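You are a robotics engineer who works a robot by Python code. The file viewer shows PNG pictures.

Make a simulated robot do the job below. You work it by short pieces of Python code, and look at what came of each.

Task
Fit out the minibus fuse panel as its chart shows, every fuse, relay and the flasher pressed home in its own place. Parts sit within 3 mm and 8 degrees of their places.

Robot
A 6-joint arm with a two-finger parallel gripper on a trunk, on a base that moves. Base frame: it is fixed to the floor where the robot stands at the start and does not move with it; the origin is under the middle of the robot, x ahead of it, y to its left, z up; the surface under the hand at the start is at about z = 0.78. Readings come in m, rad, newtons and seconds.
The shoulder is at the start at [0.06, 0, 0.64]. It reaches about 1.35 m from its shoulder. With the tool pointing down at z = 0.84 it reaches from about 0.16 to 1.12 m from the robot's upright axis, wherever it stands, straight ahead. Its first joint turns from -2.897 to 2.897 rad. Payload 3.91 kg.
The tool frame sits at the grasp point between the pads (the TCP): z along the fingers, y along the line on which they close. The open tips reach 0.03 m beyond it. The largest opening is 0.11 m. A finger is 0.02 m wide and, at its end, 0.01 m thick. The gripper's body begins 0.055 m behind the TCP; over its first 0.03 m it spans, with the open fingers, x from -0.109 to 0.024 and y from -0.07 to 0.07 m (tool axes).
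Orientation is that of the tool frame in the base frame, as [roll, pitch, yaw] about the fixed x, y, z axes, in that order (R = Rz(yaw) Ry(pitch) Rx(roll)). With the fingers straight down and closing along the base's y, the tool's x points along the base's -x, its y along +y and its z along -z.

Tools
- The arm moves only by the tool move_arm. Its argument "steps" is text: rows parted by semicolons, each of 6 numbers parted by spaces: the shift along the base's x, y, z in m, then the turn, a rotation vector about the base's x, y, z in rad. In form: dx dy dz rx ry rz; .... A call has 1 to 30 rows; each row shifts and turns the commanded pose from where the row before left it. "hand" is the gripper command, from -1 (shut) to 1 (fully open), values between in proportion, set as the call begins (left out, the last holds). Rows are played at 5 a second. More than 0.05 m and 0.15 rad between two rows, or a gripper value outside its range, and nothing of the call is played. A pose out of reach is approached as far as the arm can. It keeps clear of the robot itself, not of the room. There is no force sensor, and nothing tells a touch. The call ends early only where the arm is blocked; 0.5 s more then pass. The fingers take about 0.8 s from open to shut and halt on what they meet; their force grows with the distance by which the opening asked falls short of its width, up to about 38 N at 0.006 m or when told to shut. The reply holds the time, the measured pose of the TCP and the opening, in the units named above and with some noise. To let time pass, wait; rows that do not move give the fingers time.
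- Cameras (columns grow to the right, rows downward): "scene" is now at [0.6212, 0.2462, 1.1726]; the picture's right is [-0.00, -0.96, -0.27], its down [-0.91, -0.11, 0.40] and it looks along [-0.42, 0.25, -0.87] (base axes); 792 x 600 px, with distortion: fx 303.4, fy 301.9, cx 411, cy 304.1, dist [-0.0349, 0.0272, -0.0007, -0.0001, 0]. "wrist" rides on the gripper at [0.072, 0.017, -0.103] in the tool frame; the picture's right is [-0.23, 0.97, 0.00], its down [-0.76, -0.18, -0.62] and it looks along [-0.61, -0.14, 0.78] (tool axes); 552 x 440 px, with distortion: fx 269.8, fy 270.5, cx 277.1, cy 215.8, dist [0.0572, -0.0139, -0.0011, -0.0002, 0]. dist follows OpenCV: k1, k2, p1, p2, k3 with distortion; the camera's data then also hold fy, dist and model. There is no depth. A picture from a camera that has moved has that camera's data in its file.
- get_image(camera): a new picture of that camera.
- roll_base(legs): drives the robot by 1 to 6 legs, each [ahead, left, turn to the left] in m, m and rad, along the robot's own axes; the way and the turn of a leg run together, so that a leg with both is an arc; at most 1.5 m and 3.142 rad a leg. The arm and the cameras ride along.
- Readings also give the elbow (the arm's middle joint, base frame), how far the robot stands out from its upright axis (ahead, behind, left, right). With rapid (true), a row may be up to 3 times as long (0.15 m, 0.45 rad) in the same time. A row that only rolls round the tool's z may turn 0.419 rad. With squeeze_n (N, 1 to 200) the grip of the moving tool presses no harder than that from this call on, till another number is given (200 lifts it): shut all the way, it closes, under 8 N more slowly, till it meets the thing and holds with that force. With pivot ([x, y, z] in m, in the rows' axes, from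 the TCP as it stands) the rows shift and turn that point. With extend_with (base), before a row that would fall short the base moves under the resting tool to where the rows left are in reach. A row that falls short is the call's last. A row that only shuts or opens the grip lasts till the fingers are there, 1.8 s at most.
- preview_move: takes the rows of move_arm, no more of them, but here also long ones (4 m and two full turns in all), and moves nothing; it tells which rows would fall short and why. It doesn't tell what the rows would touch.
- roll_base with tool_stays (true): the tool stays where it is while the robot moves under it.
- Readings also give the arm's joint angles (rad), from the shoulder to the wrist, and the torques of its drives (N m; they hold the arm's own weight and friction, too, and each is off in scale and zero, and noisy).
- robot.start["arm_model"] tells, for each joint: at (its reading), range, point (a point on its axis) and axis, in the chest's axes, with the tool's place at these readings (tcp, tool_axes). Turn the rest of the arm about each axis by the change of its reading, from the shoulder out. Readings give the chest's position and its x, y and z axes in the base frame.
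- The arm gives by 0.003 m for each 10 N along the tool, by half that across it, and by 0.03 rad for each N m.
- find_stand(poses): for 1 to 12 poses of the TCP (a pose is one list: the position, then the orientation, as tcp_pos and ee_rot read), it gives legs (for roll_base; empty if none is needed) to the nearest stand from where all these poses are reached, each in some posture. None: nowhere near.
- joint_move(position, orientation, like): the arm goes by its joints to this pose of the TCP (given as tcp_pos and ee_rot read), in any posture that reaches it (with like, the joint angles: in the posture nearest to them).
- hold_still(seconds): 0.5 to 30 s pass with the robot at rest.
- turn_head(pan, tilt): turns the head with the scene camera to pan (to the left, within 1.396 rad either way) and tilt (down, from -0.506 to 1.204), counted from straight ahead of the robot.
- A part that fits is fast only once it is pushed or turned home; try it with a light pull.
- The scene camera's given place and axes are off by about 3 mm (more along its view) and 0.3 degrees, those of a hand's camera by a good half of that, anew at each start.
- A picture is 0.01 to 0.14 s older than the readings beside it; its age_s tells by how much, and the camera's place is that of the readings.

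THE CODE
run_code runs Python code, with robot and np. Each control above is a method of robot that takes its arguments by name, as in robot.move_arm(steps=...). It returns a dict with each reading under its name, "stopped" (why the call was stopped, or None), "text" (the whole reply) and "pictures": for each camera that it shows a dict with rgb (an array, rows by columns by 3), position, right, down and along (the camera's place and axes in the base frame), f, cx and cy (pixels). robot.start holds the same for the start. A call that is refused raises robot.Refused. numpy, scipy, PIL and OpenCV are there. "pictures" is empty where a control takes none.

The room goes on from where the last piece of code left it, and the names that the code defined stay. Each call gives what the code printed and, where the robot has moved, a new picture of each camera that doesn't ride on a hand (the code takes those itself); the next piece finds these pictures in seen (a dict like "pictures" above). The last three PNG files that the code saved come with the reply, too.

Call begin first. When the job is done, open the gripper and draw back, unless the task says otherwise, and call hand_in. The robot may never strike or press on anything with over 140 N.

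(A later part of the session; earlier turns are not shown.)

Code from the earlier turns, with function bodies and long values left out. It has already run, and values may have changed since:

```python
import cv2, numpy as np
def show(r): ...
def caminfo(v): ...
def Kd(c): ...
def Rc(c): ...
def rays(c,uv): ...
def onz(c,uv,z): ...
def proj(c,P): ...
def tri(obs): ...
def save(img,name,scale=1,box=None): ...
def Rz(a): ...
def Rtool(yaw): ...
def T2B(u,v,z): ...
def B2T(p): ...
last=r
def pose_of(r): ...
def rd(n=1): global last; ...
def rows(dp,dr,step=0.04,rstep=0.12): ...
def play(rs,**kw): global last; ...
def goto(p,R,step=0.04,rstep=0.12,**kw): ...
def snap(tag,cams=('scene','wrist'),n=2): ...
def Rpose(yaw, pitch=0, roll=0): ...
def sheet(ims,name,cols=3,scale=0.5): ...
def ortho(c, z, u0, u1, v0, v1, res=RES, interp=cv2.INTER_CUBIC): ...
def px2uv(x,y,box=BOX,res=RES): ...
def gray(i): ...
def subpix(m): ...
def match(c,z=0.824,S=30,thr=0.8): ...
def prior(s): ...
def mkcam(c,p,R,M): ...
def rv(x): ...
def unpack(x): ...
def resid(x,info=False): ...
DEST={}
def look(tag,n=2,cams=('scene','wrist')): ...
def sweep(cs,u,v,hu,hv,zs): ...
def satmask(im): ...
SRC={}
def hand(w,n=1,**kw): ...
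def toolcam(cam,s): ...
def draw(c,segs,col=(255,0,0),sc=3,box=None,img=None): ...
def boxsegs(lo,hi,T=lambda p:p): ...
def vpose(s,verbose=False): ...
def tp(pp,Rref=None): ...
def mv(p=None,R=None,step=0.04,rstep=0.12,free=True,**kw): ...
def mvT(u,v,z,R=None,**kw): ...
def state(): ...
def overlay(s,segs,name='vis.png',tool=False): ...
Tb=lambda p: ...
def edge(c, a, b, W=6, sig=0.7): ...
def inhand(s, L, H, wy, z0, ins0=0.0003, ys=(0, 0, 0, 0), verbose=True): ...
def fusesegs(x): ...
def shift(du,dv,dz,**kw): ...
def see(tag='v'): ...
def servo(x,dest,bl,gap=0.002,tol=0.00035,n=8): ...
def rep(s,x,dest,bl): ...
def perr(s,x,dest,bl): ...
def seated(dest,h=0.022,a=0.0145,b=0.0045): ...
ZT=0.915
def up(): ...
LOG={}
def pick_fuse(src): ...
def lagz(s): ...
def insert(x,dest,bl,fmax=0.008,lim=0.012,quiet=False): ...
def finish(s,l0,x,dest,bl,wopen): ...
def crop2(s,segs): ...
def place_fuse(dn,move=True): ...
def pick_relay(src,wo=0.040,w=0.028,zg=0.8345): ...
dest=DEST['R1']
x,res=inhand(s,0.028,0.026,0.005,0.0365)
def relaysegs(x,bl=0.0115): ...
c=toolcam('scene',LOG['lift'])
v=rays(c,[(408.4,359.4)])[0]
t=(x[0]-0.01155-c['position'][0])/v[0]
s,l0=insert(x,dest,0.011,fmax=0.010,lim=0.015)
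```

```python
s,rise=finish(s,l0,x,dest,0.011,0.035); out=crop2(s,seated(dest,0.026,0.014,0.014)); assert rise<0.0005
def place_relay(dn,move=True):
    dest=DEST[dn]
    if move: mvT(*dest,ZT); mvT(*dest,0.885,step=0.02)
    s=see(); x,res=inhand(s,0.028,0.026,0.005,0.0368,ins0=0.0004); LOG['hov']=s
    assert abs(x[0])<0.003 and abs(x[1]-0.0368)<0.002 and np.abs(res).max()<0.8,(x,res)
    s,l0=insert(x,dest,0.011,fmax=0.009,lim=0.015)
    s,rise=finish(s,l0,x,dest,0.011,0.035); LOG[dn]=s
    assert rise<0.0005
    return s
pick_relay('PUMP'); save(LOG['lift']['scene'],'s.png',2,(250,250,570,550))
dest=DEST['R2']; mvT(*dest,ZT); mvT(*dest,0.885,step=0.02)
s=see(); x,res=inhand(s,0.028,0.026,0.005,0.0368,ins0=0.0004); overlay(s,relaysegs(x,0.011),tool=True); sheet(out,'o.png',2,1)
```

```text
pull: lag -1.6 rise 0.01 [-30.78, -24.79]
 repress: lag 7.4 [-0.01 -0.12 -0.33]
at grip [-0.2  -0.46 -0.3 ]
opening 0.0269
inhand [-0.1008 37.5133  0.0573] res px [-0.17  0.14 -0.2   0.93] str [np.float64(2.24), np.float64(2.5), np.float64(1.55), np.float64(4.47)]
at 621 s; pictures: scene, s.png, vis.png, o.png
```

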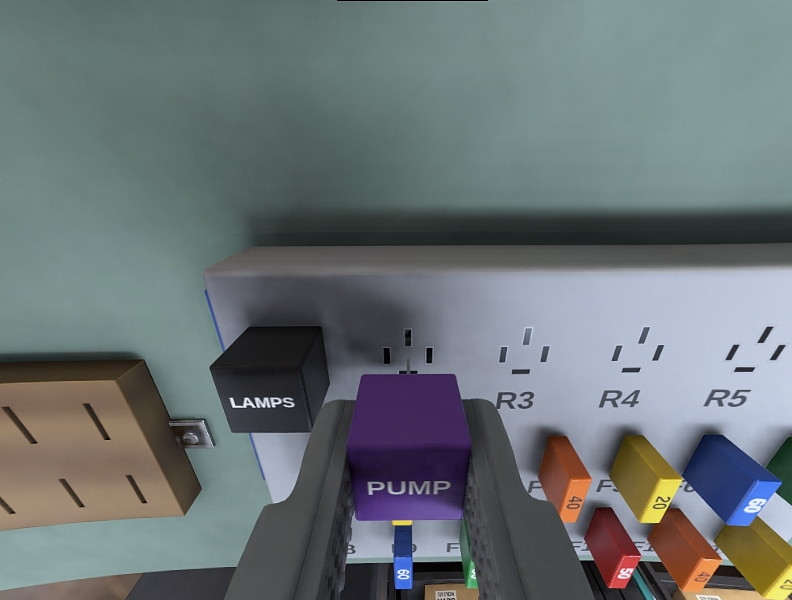

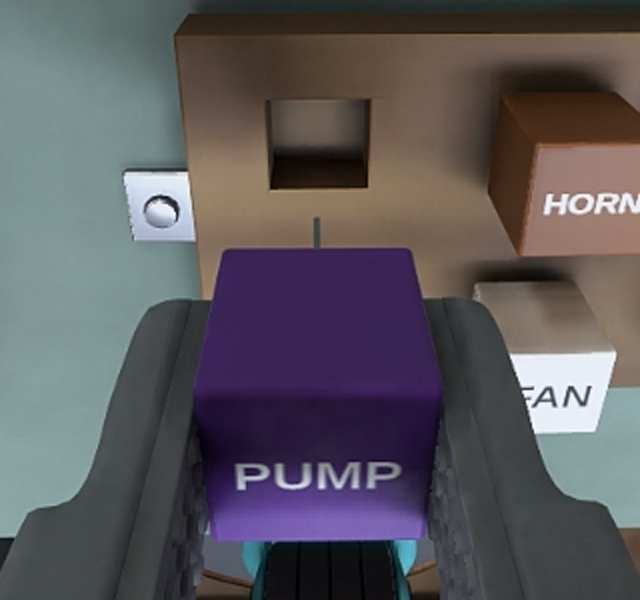

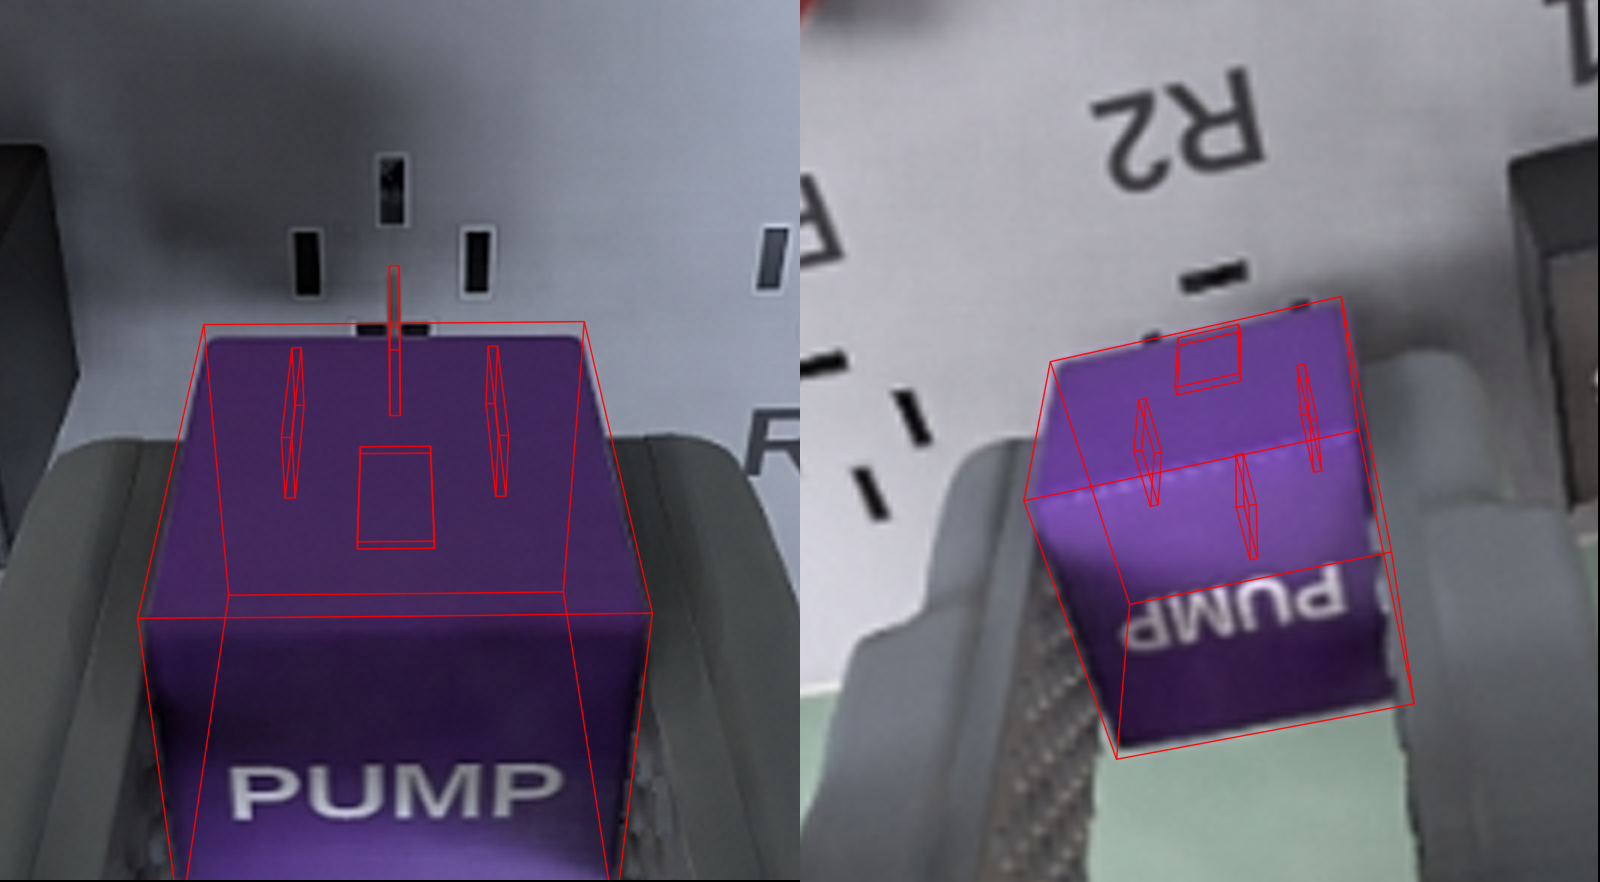

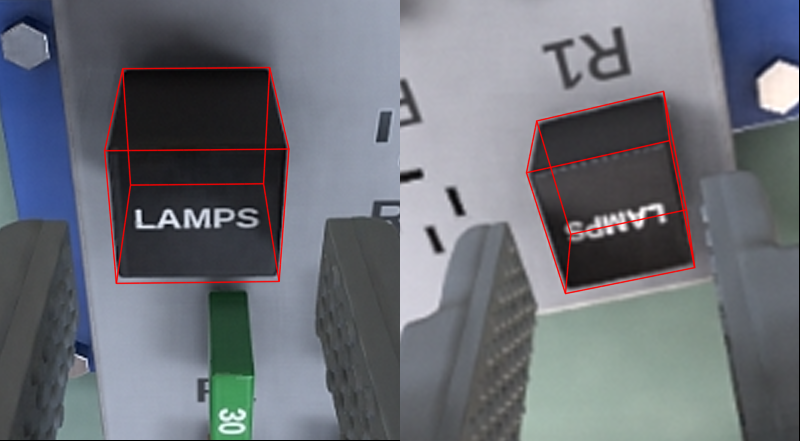

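```python
RY=(0.009,0.008,0,0)
def place_relay(dn,move=True):
    dest=DEST[dn]
    if move: mvT(*dest,ZT); mvT(*dest,0.885,step=0.02)
    s=see(); x,res=inhand(s,0.028,0.026,0.003,0.0368,ins0=0.0004,ys=RY); LOG['hov']=s; LOG['x']=x
    assert abs(x[0])<0.003 and abs(x[1]-0.0368)<0.002 and np.abs(res).max()<0.5,(x,res)
    s,l0=insert(x,dest,0.011,fmax=0.009,lim=0.015)
    s,rise=finish(s,l0,x,dest,0.011,0.035); LOG[dn]=s
    assert rise<0.0005
    return s
s=place_relay('R2',False); overlay(s,seated(DEST['R2'],0.026,0.014,0.014))
```

```text
inhand [ 0.2363 37.2088  0.3461] res px [-0.06  0.05 -0.07  0.12] str [np.float64(2.83), np.float64(2.09), np.float64(1.98), np.float64(4.49)]
 servo [-1.15 -0.25 27.47] [-3.2  -2.82  0.36] [5, 11]
 servo [ 1.09  0.28 11.27] [-3.18 -2.71  0.37] [3, 9]
 servo [ 0.01 -0.27 12.81] [-3.11 -2.57  0.37] [3, 9]
  h 9.88 lag 0.1 uv [0.2 0.3];  h 7.96 lag 1.2 uv [-0.02 -0.15];  h 6.23 lag 2.4 uv [-0.02 -0.18];  h 5.13 lag 4.3 uv [-0.02 -0.18];  h 4.02 lag 6.2 uv [-0.02 -0.17];  h -0.09 lag 5.1 uv [ 0.   -0.17];  h -0.32 lag 6.9 uv [-0.01 -0.18];  h -0.34 lag 8.9 uv [-0.01 -0.18];  h -0.36 lag 10.8 uv [-0.01 -0.18];
 pull: lag -1.6 rise 0.02 [-28.58, -25.74]
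 repress: lag 7.4 [ 0.   -0.17 -0.36]
at 641 s; pictures: scene, vis.png
```

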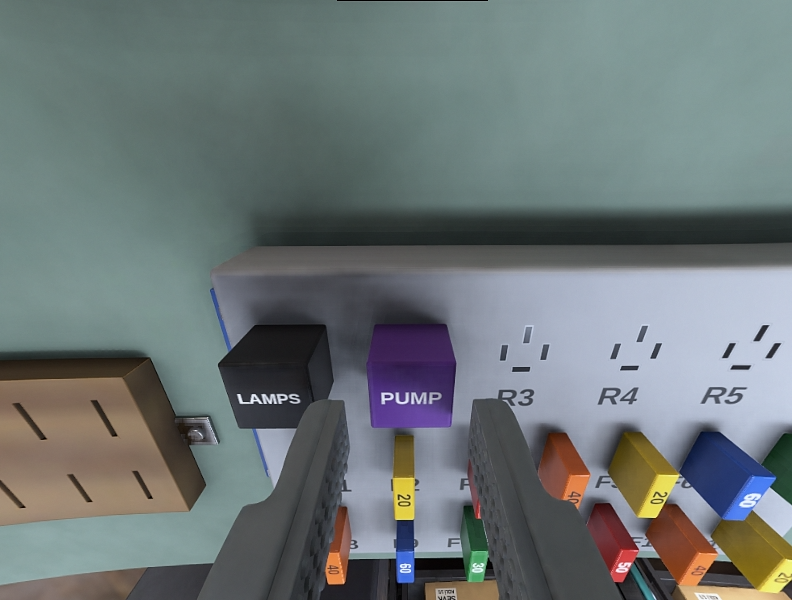

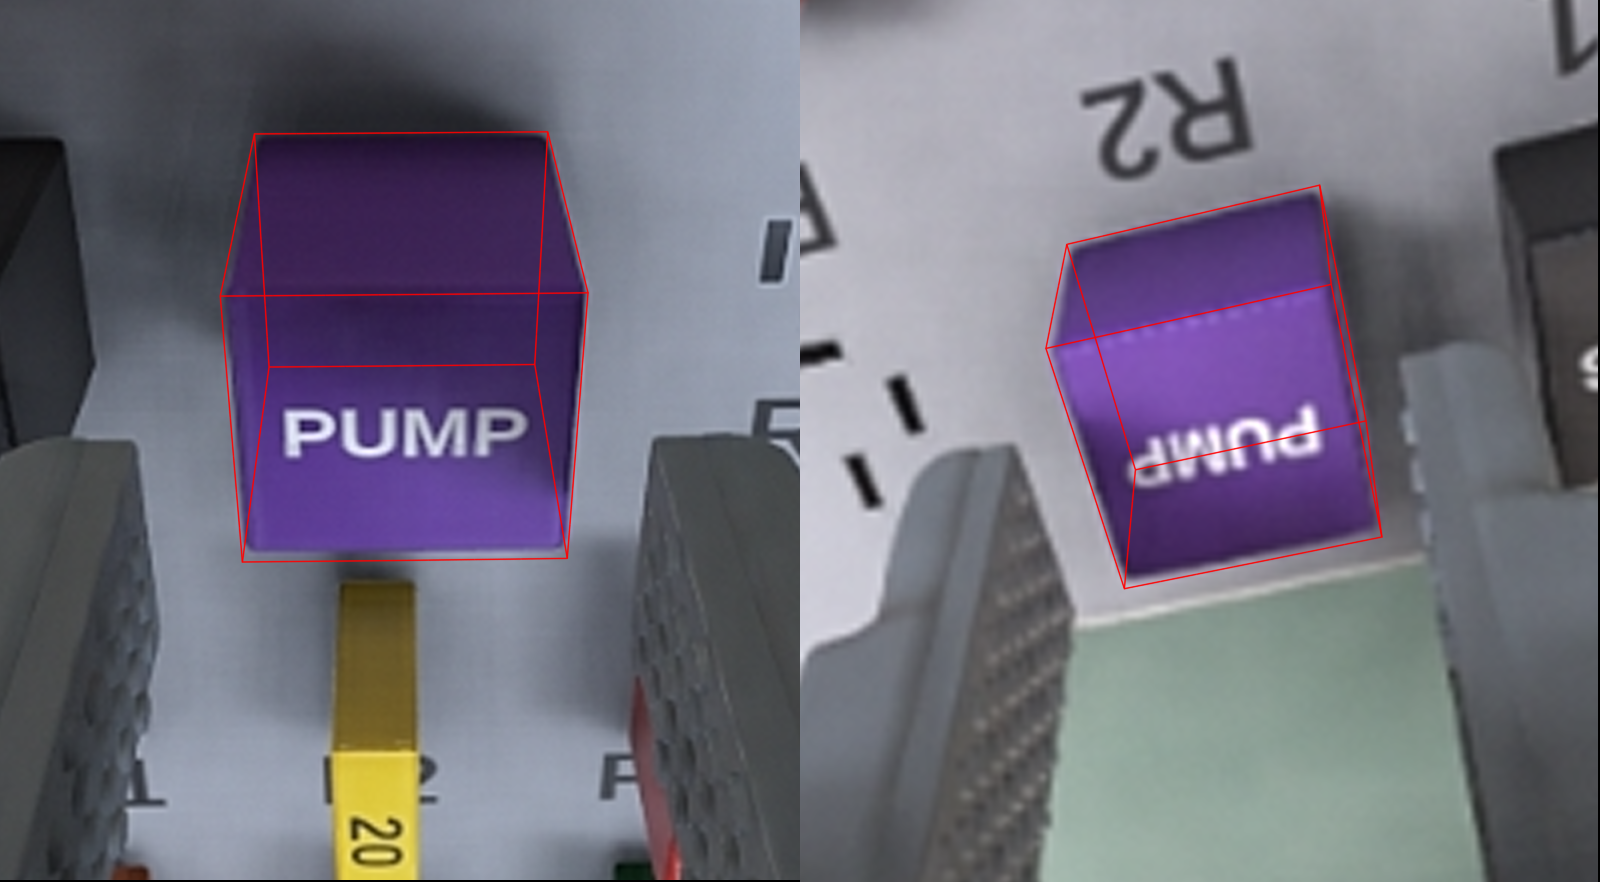

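```python
pick_relay('FAN'); save(LOG['lift']['scene'],'s.png',2,(250,250,570,550))
mvT(0.70,0.03,ZT); s=look('g',1); xg,res=inhand(s,0.028,0.026,0.003,0.0368,ins0=0.0004,ys=RY)
dest=DEST['R3']; mvT(*dest,ZT); mvT(*dest,0.885,step=0.02)
s=see(); x,res=inhand(s,0.028,0.026,0.003,0.0368,ins0=0.0004,ys=RY); overlay(s,relaysegs(x,0.011),tool=True)
```

```text
at grip [ 0.42  1.31 -0.5 ]
opening 0.0268
inhand [ 0.315  37.3022  0.3585] res px [-0.05  0.05 -0.07  0.12] str [np.float64(0.49), np.float64(2.52), np.float64(1.57), np.float64(1.32)]
inhand [ 0.3015 37.317   0.3086] res px [-0.09  0.07 -0.11  0.21] str [np.float64(2.38), np.float64(3.89), np.float64(2.15), np.float64(1.24)]
at 658 s; pictures: scene, s.png, vis.png
```

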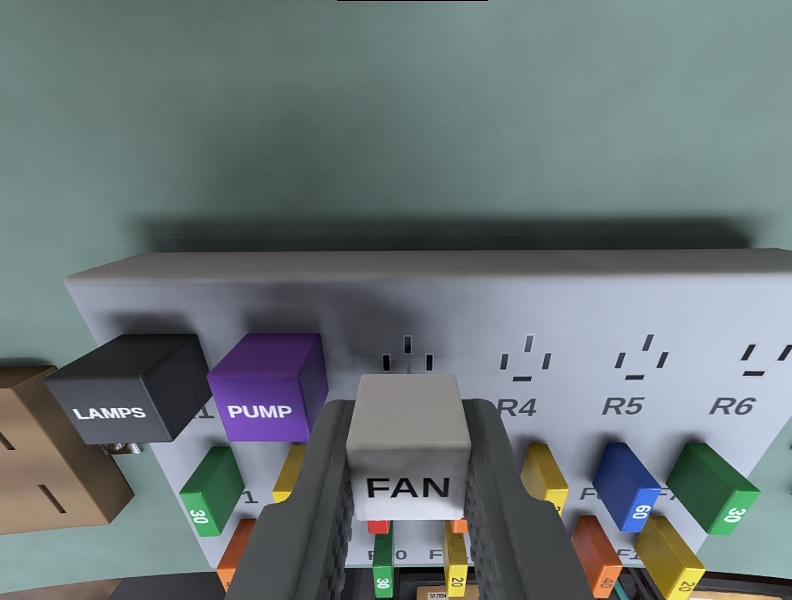

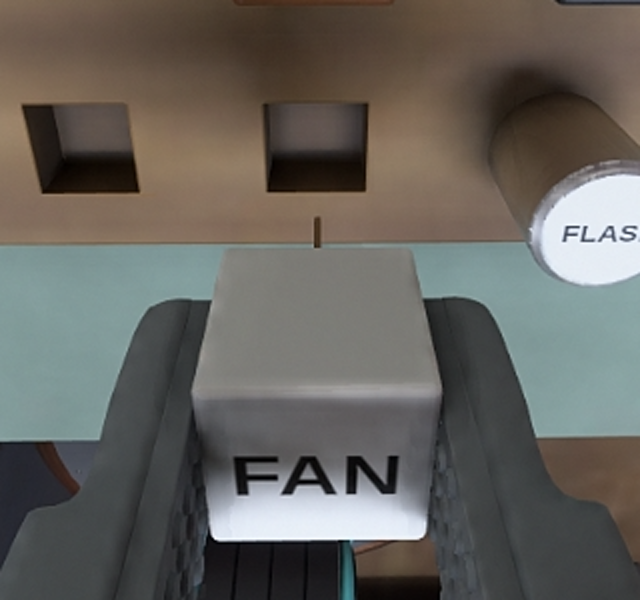

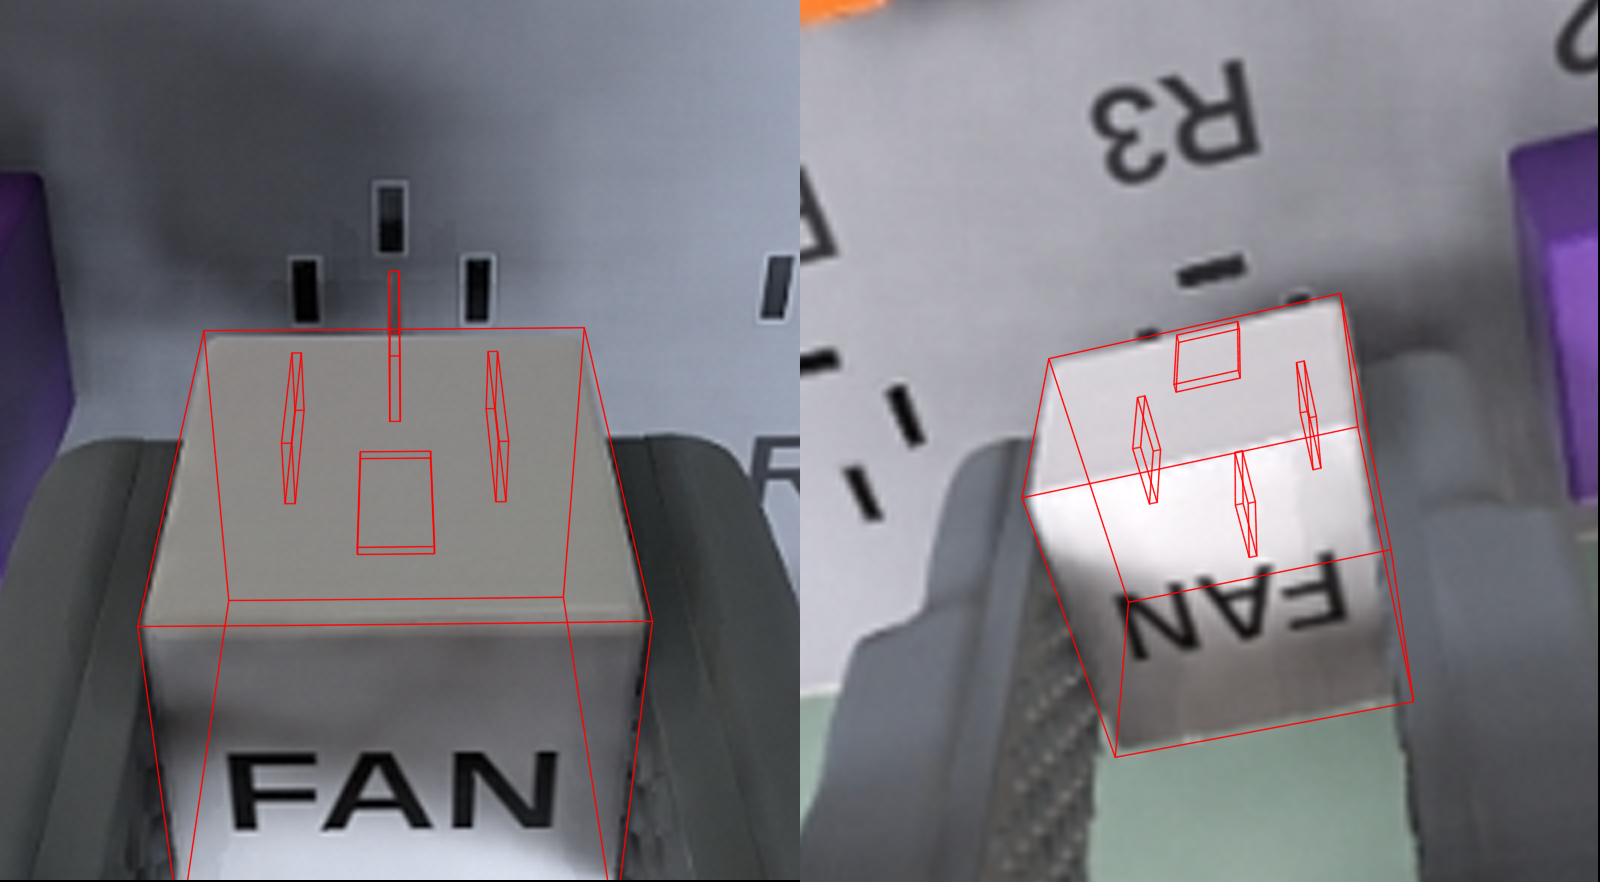

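```python
s=place_relay('R3',False); out=crop2(s,seated(DEST['R3'],0.026,0.014,0.014)); sheet(out,'o.png',2,1)
pick_relay('L1'); save(LOG['lift']['scene'],'s.png',2,(250,250,570,550))
dest=DEST['R4']; mvT(*dest,ZT); mvT(*dest,0.885,step=0.02)
s=see(); x,res=inhand(s,0.028,0.026,0.003,0.0368,ins0=0.0004,ys=RY); overlay(s,relaysegs(x,0.011),tool=True)
```

```text
inhand [ 0.2986 37.3296  0.3141] res px [-0.09  0.07 -0.11  0.21] str [np.float64(2.05), np.float64(3.73), np.float64(2.08), np.float64(1.2)]
 servo [ 0.48 -0.4  24.98] [ 2.77 -3.49 -2.25] [4, 10]
 servo [-1.08  0.15 13.26] [ 2.84 -3.53 -2.07] [3, 11]
 servo [ 0.08 -0.33 13.62] [ 2.97 -3.44 -2.24] [3, 10]
  h 11.27 lag 0.7 uv [ 0.26 -0.37];  h 8.83 lag 1.2 uv [-0.05 -0.01];  h 7.09 lag 2.5 uv [-0.07 -0.05];  h 5.26 lag 3.6 uv [-0.05 -0.05];  h 4.31 lag 5.7 uv [-0.05 -0.05];  h 1.13 lag 5.5 uv [-0.02 -0.06];  h -0.37 lag 7.0 uv [-0.02 -0.06];  h -0.36 lag 9.0 uv [-0.02 -0.07];
 pull: lag -1.6 rise -0.02 [-27.77, -25.11]
 repress: lag 7.4 [-0.02 -0.08 -0.35]
at grip [-0.04 -0.4  -0.3 ]
opening 0.0267
inhand [-0.7161 37.7874  0.3978] res px [-0.06  0.05 -0.1   0.16] str [np.float64(3.62), np.float64(3.24), np.float64(3.65), np.float64(5.54)]
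at 692 s; pictures: scene, o.png, s.png, vis.png
```

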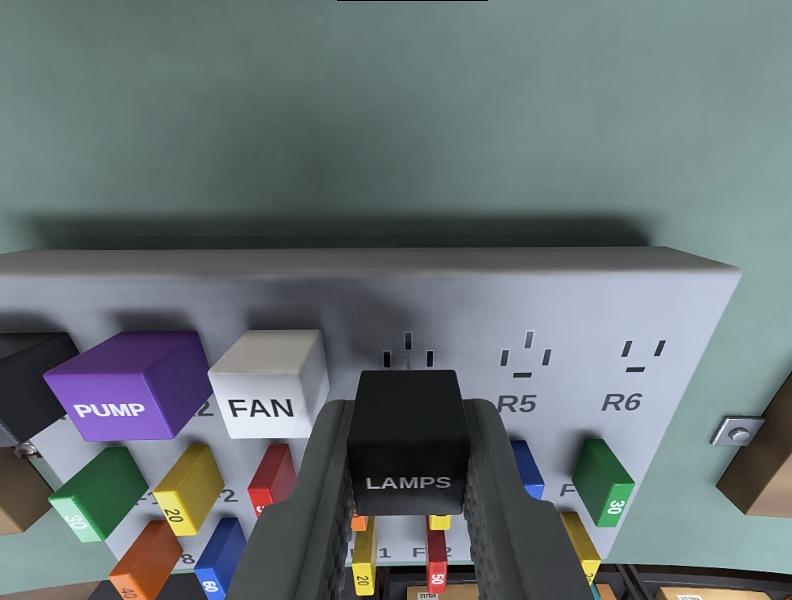

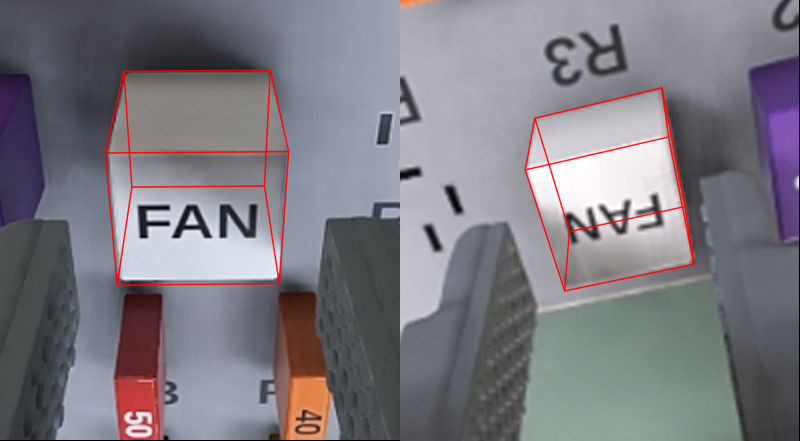

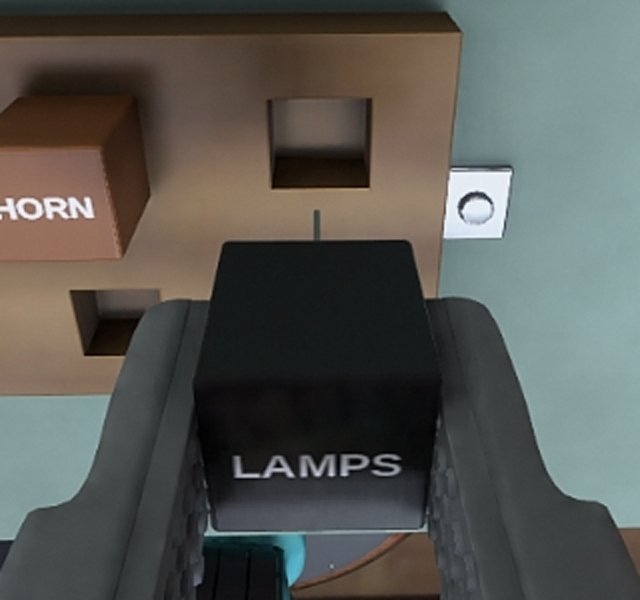

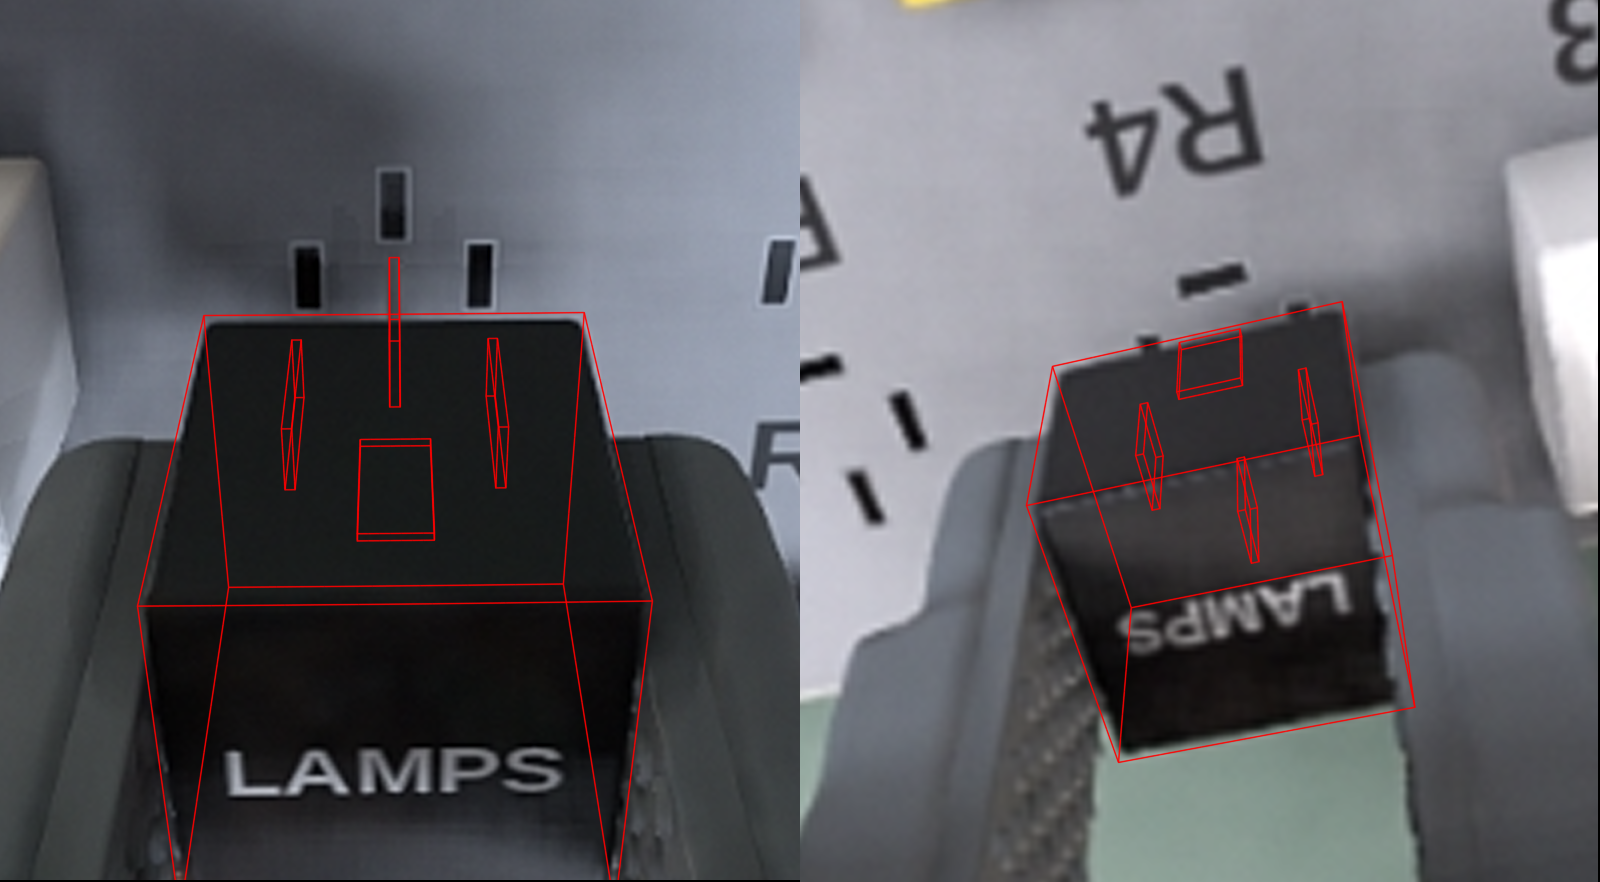

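```python
s=place_relay('R4',False); out=crop2(s,seated(DEST['R4'],0.026,0.014,0.014)); sheet(out,'o.png',2,1)
pick_relay('HORN'); save(LOG['lift']['scene'],'s.png',2,(250,250,570,550))
dest=DEST['R5']; mvT(*dest,ZT); mvT(*dest,0.885,step=0.02)
s=see(); print(s['nm']); x,res=inhand(s,0.028,0.026,0.003,0.0368,ins0=0.0004,ys=RY); overlay(s,relaysegs(x,0.011),tool=True)
```

```text
inhand [-0.7161 37.7874  0.3978] res px [-0.06  0.05 -0.1   0.16] str [np.float64(3.73), np.float64(3.27), np.float64(3.62), np.float64(5.75)]
 servo [ 0.33 -0.1  25.22] [-2.75 -4.73 -2.39] [3, 8]
 servo [-0.44 -0.38 13.44] [-2.94 -4.85 -2.26] [3, 8]
 servo [ 0.72  0.15 13.64] [-2.47 -4.57 -2.21] [3, 8]
 servo [-0.16  0.18 13.31] [-2.66 -4.68 -2.01] [3, 8]
  h 10.46 lag 0.1 uv [-0.02  0.59];  h 8.42 lag 1.1 uv [-0.07 -0.13];  h 6.24 lag 1.9 uv [-0.11 -0.11];  h 5.20 lag 3.9 uv [-0.11 -0.12];  h 4.07 lag 5.8 uv [-0.1  -0.13];  h 0.15 lag 4.8 uv [-0.05 -0.14];  h -0.16 lag 6.5 uv [-0.06 -0.13];  h -0.21 lag 8.5 uv [-0.05 -0.13];  h -0.30 lag 10.4 uv [-0.07 -0.12];
 pull: lag -1.6 rise -0.00 [-24.83, -24.02]
 repress: lag 7.4 [-0.06 -0.13 -0.29]
at grip [ 0.45 -0.13  0.  ]
opening 0.0269
[1, 5]
inhand [-0.015  37.9365  0.358 ] res px [-0.08  0.07 -0.12  0.21] str [np.float64(4.21), np.float64(2.78), np.float64(2.09), np.float64(4.04)]
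at 727 s; pictures: scene, o.png, s.png, vis.png
```

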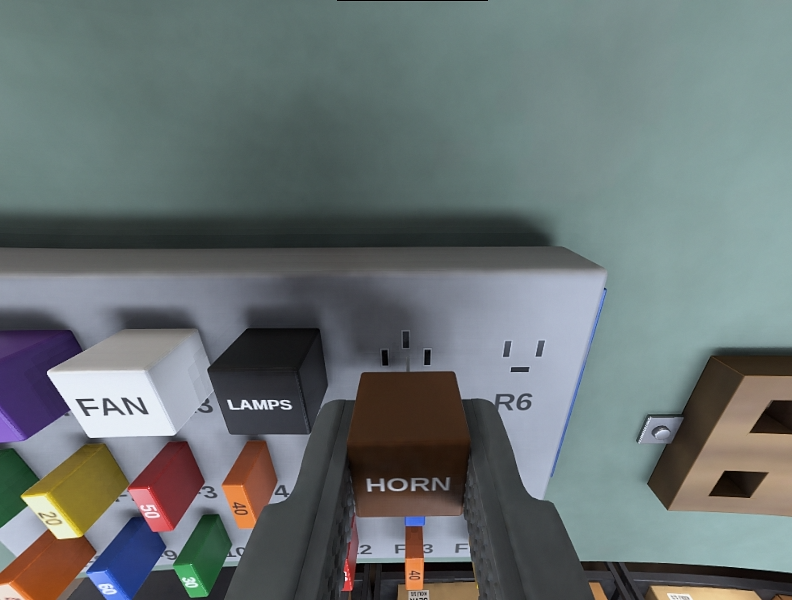

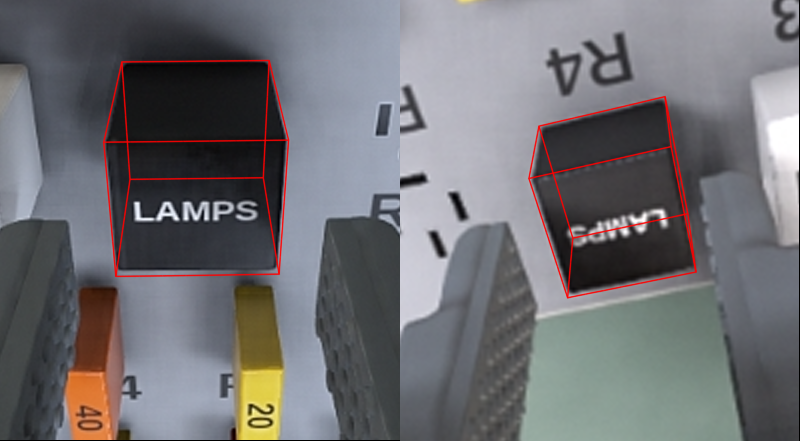

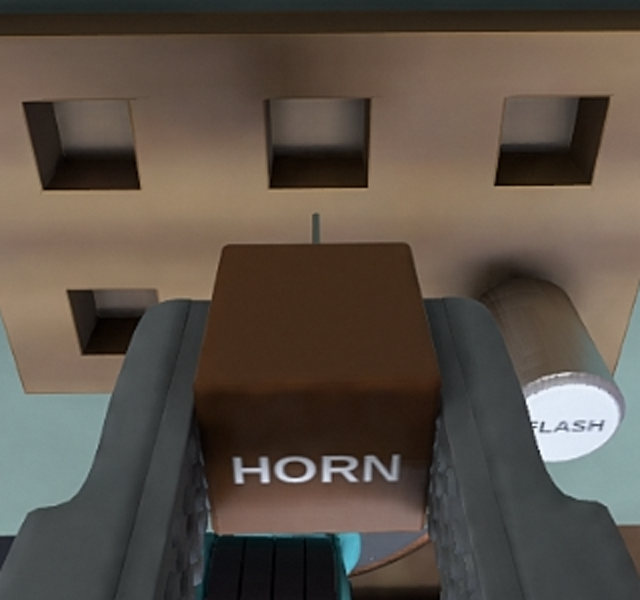

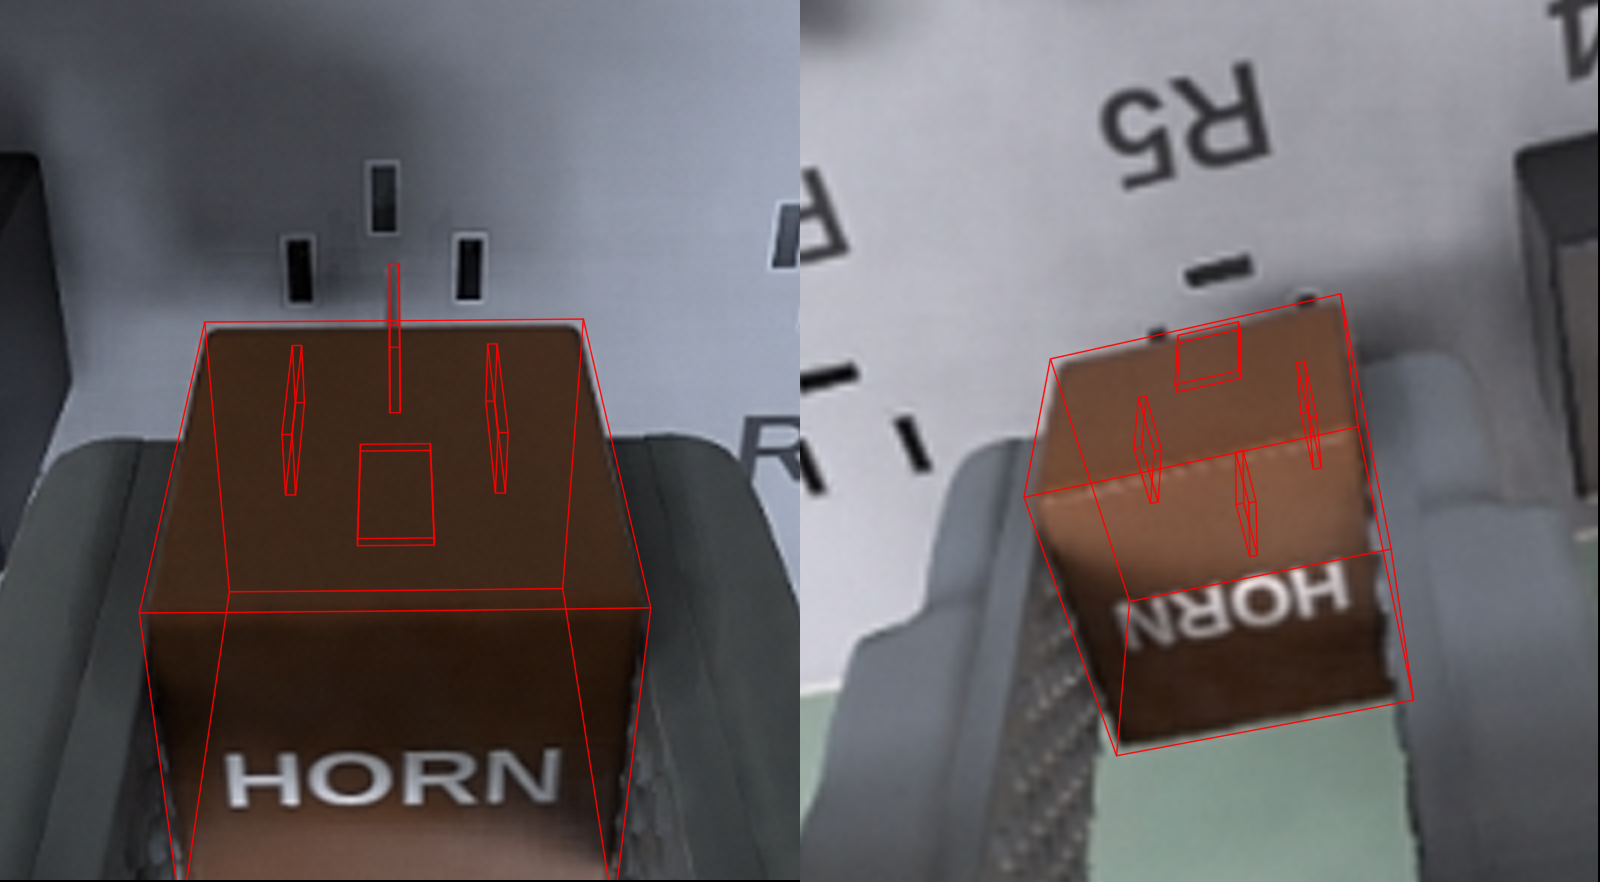

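```python
s=place_relay('R5',False); out=crop2(s,seated(DEST['R5'],0.026,0.014,0.014)); sheet(out,'o.png',2,1)
u,v=SRC['FL']; up(); mvT(u,v,ZT,hand=0.044/0.055-1); mvT(u,v,0.875,step=0.02)
s=look('fl',2)
def cyl(cx,cy,z0,z1,r,T=lambda p:p,n=36):
    a=np.linspace(0,2*np.pi,n+1); S=[]
    for z in(z0,z1):
        P=[T(np.array([cx+r*np.cos(t),cy+r*np.sin(t),z])) for t in a]; S+=list(zip(P[:-1],P[1:]))
    return S
overlay(s,cyl(u,v,0.797,0.831,0.015,Tb))
save(ortho(s['cscene'],0.831,u-0.025,u+0.025,v-0.025,v+0.025,0.0001),'s.png')
```

```text
inhand [-0.015  37.9365  0.358 ] res px [-0.08  0.07 -0.12  0.21] str [np.float64(4.26), np.float64(2.77), np.float64(2.11), np.float64(4.12)]
 servo [-0.27 -1.05 26.48] [ 2.25 -3.11 -2.07] [1, 5]
 servo [-0.15  0.34 12.26] [ 1.87 -3.01 -2.11] [1, 5]
  h 9.37 lag 0.1 uv [-0.08 -0.07];  h 8.03 lag 1.8 uv [-0.1  0. ];  h 6.10 lag 2.8 uv [-0.1  -0.14];  h 4.73 lag 4.5 uv [-0.1  -0.15];  h 3.75 lag 6.5 uv [-0.09 -0.14];  h 0.16 lag 5.9 uv [-0.07 -0.13];  h -0.34 lag 7.4 uv [-0.08 -0.13];  h -0.35 lag 9.4 uv [-0.08 -0.12];
 pull: lag -1.6 rise -0.01 [-24.03, -24.19]
 repress: lag 7.4 [-0.06 -0.11 -0.35]
at 751 s; pictures: scene, o.png, vis.png, s.png
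```

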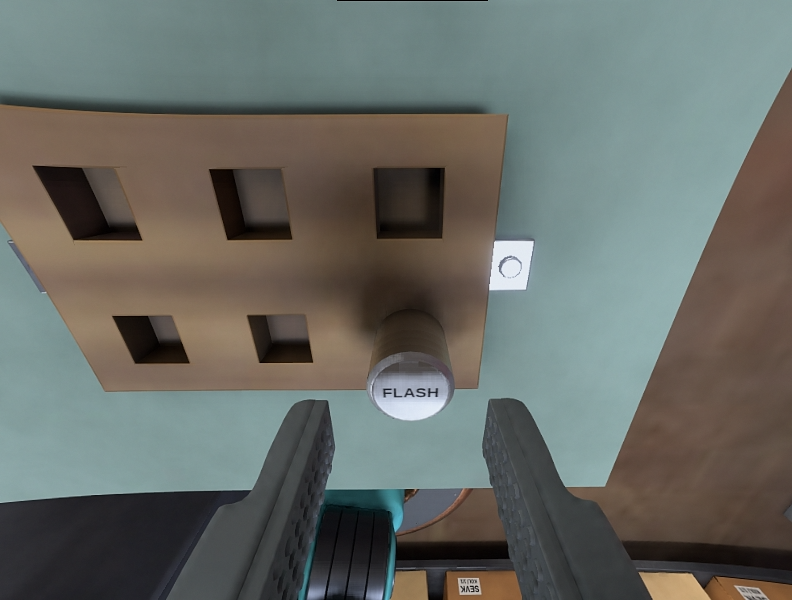

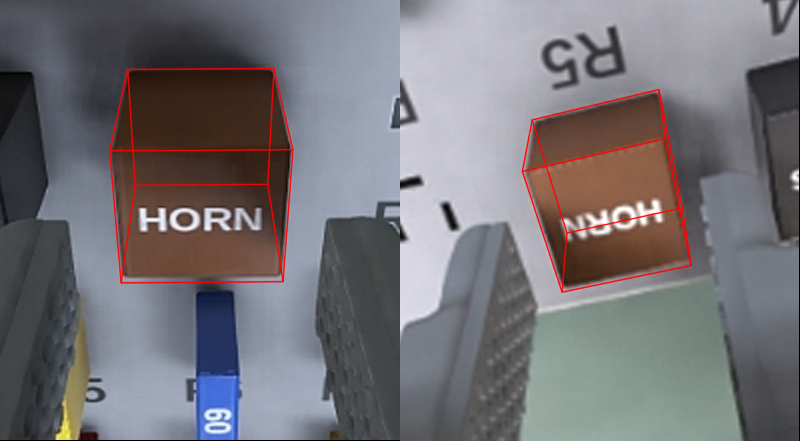

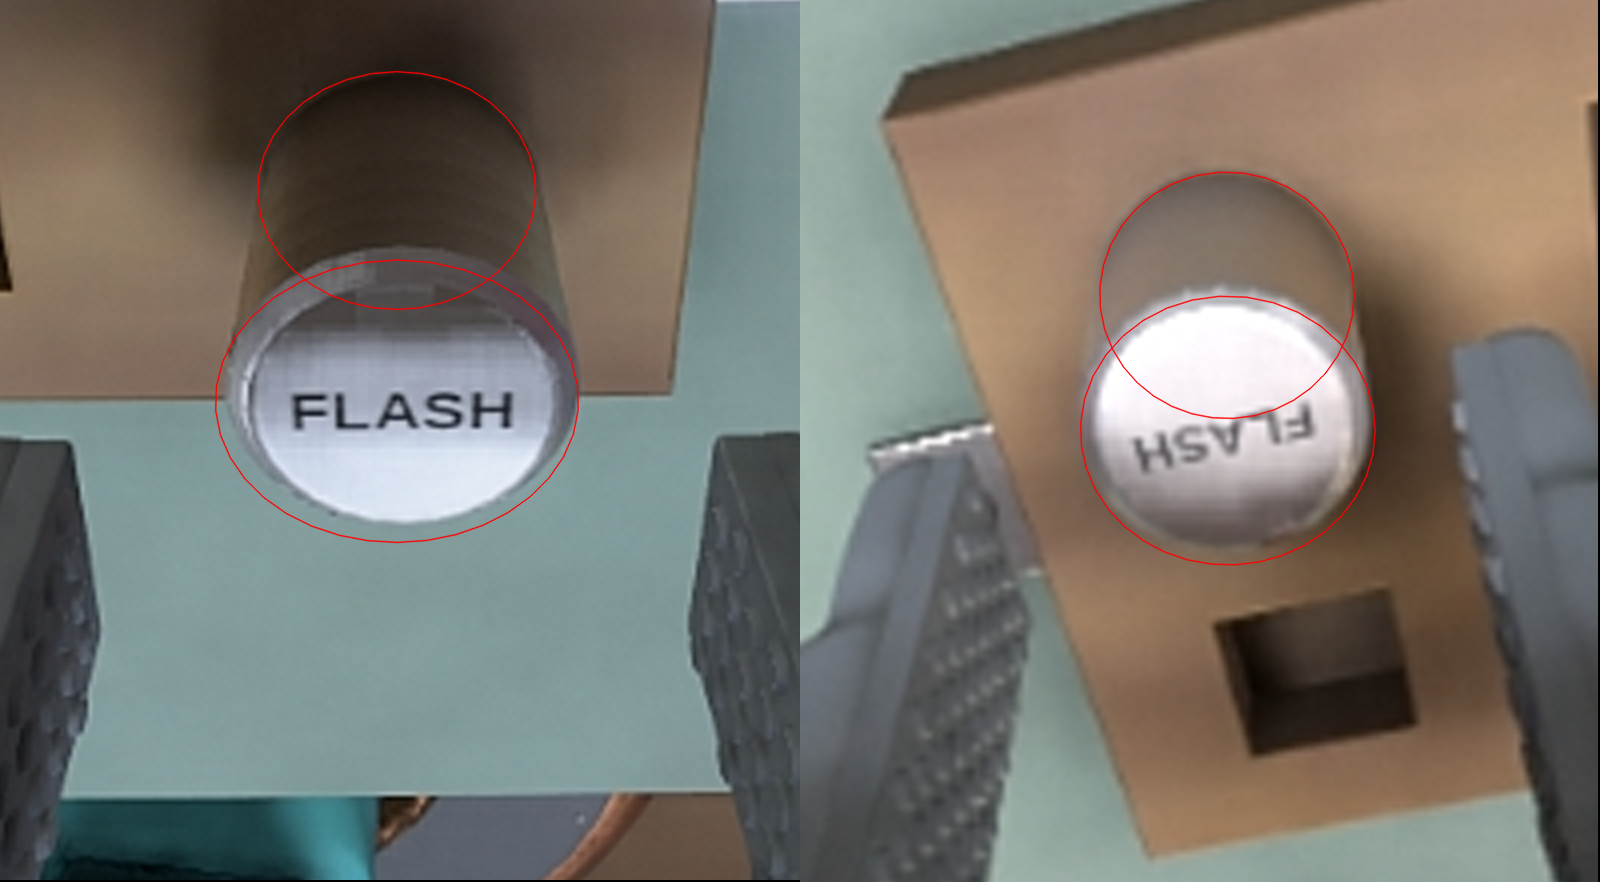

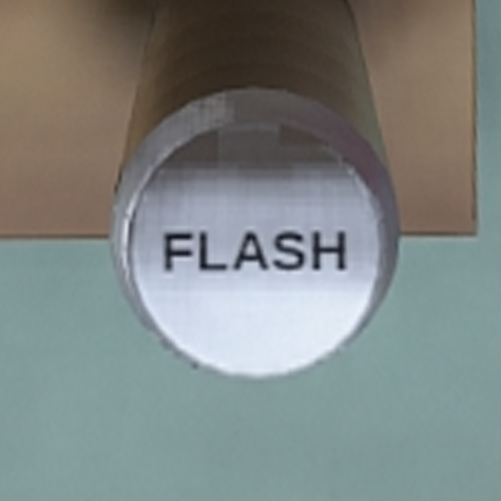

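```python
v-=0.0003
mvT(u,v,0.8345,step=0.01); p,_=rd(2); e=B2T(p)-[u,v,0.8345]; print(e*1000)
sb=look('b',1)
hand(0.0); print(last['opening']); assert 0.026<last['opening']<0.032
mvT(u,v,0.853,step=0.005,free=False); mvT(u,v,0.89,step=0.03); sl=look('lift',1); mvT(u,v,ZT)
mvT(0.70,0.03,ZT); sg=look('g',1)
overlay(sl,cyl(0,0,0.0375,0.0055,0.015)+cyl(0,0,0.0035,0.0035,0.013),'a.png',tool=True); overlay(sg,[],'raw.png',tool=True)
```

```text
[-0.1742 -0.1094  0.5   ]
0.0288
at 760 s; pictures: scene, a.png, raw.png
```

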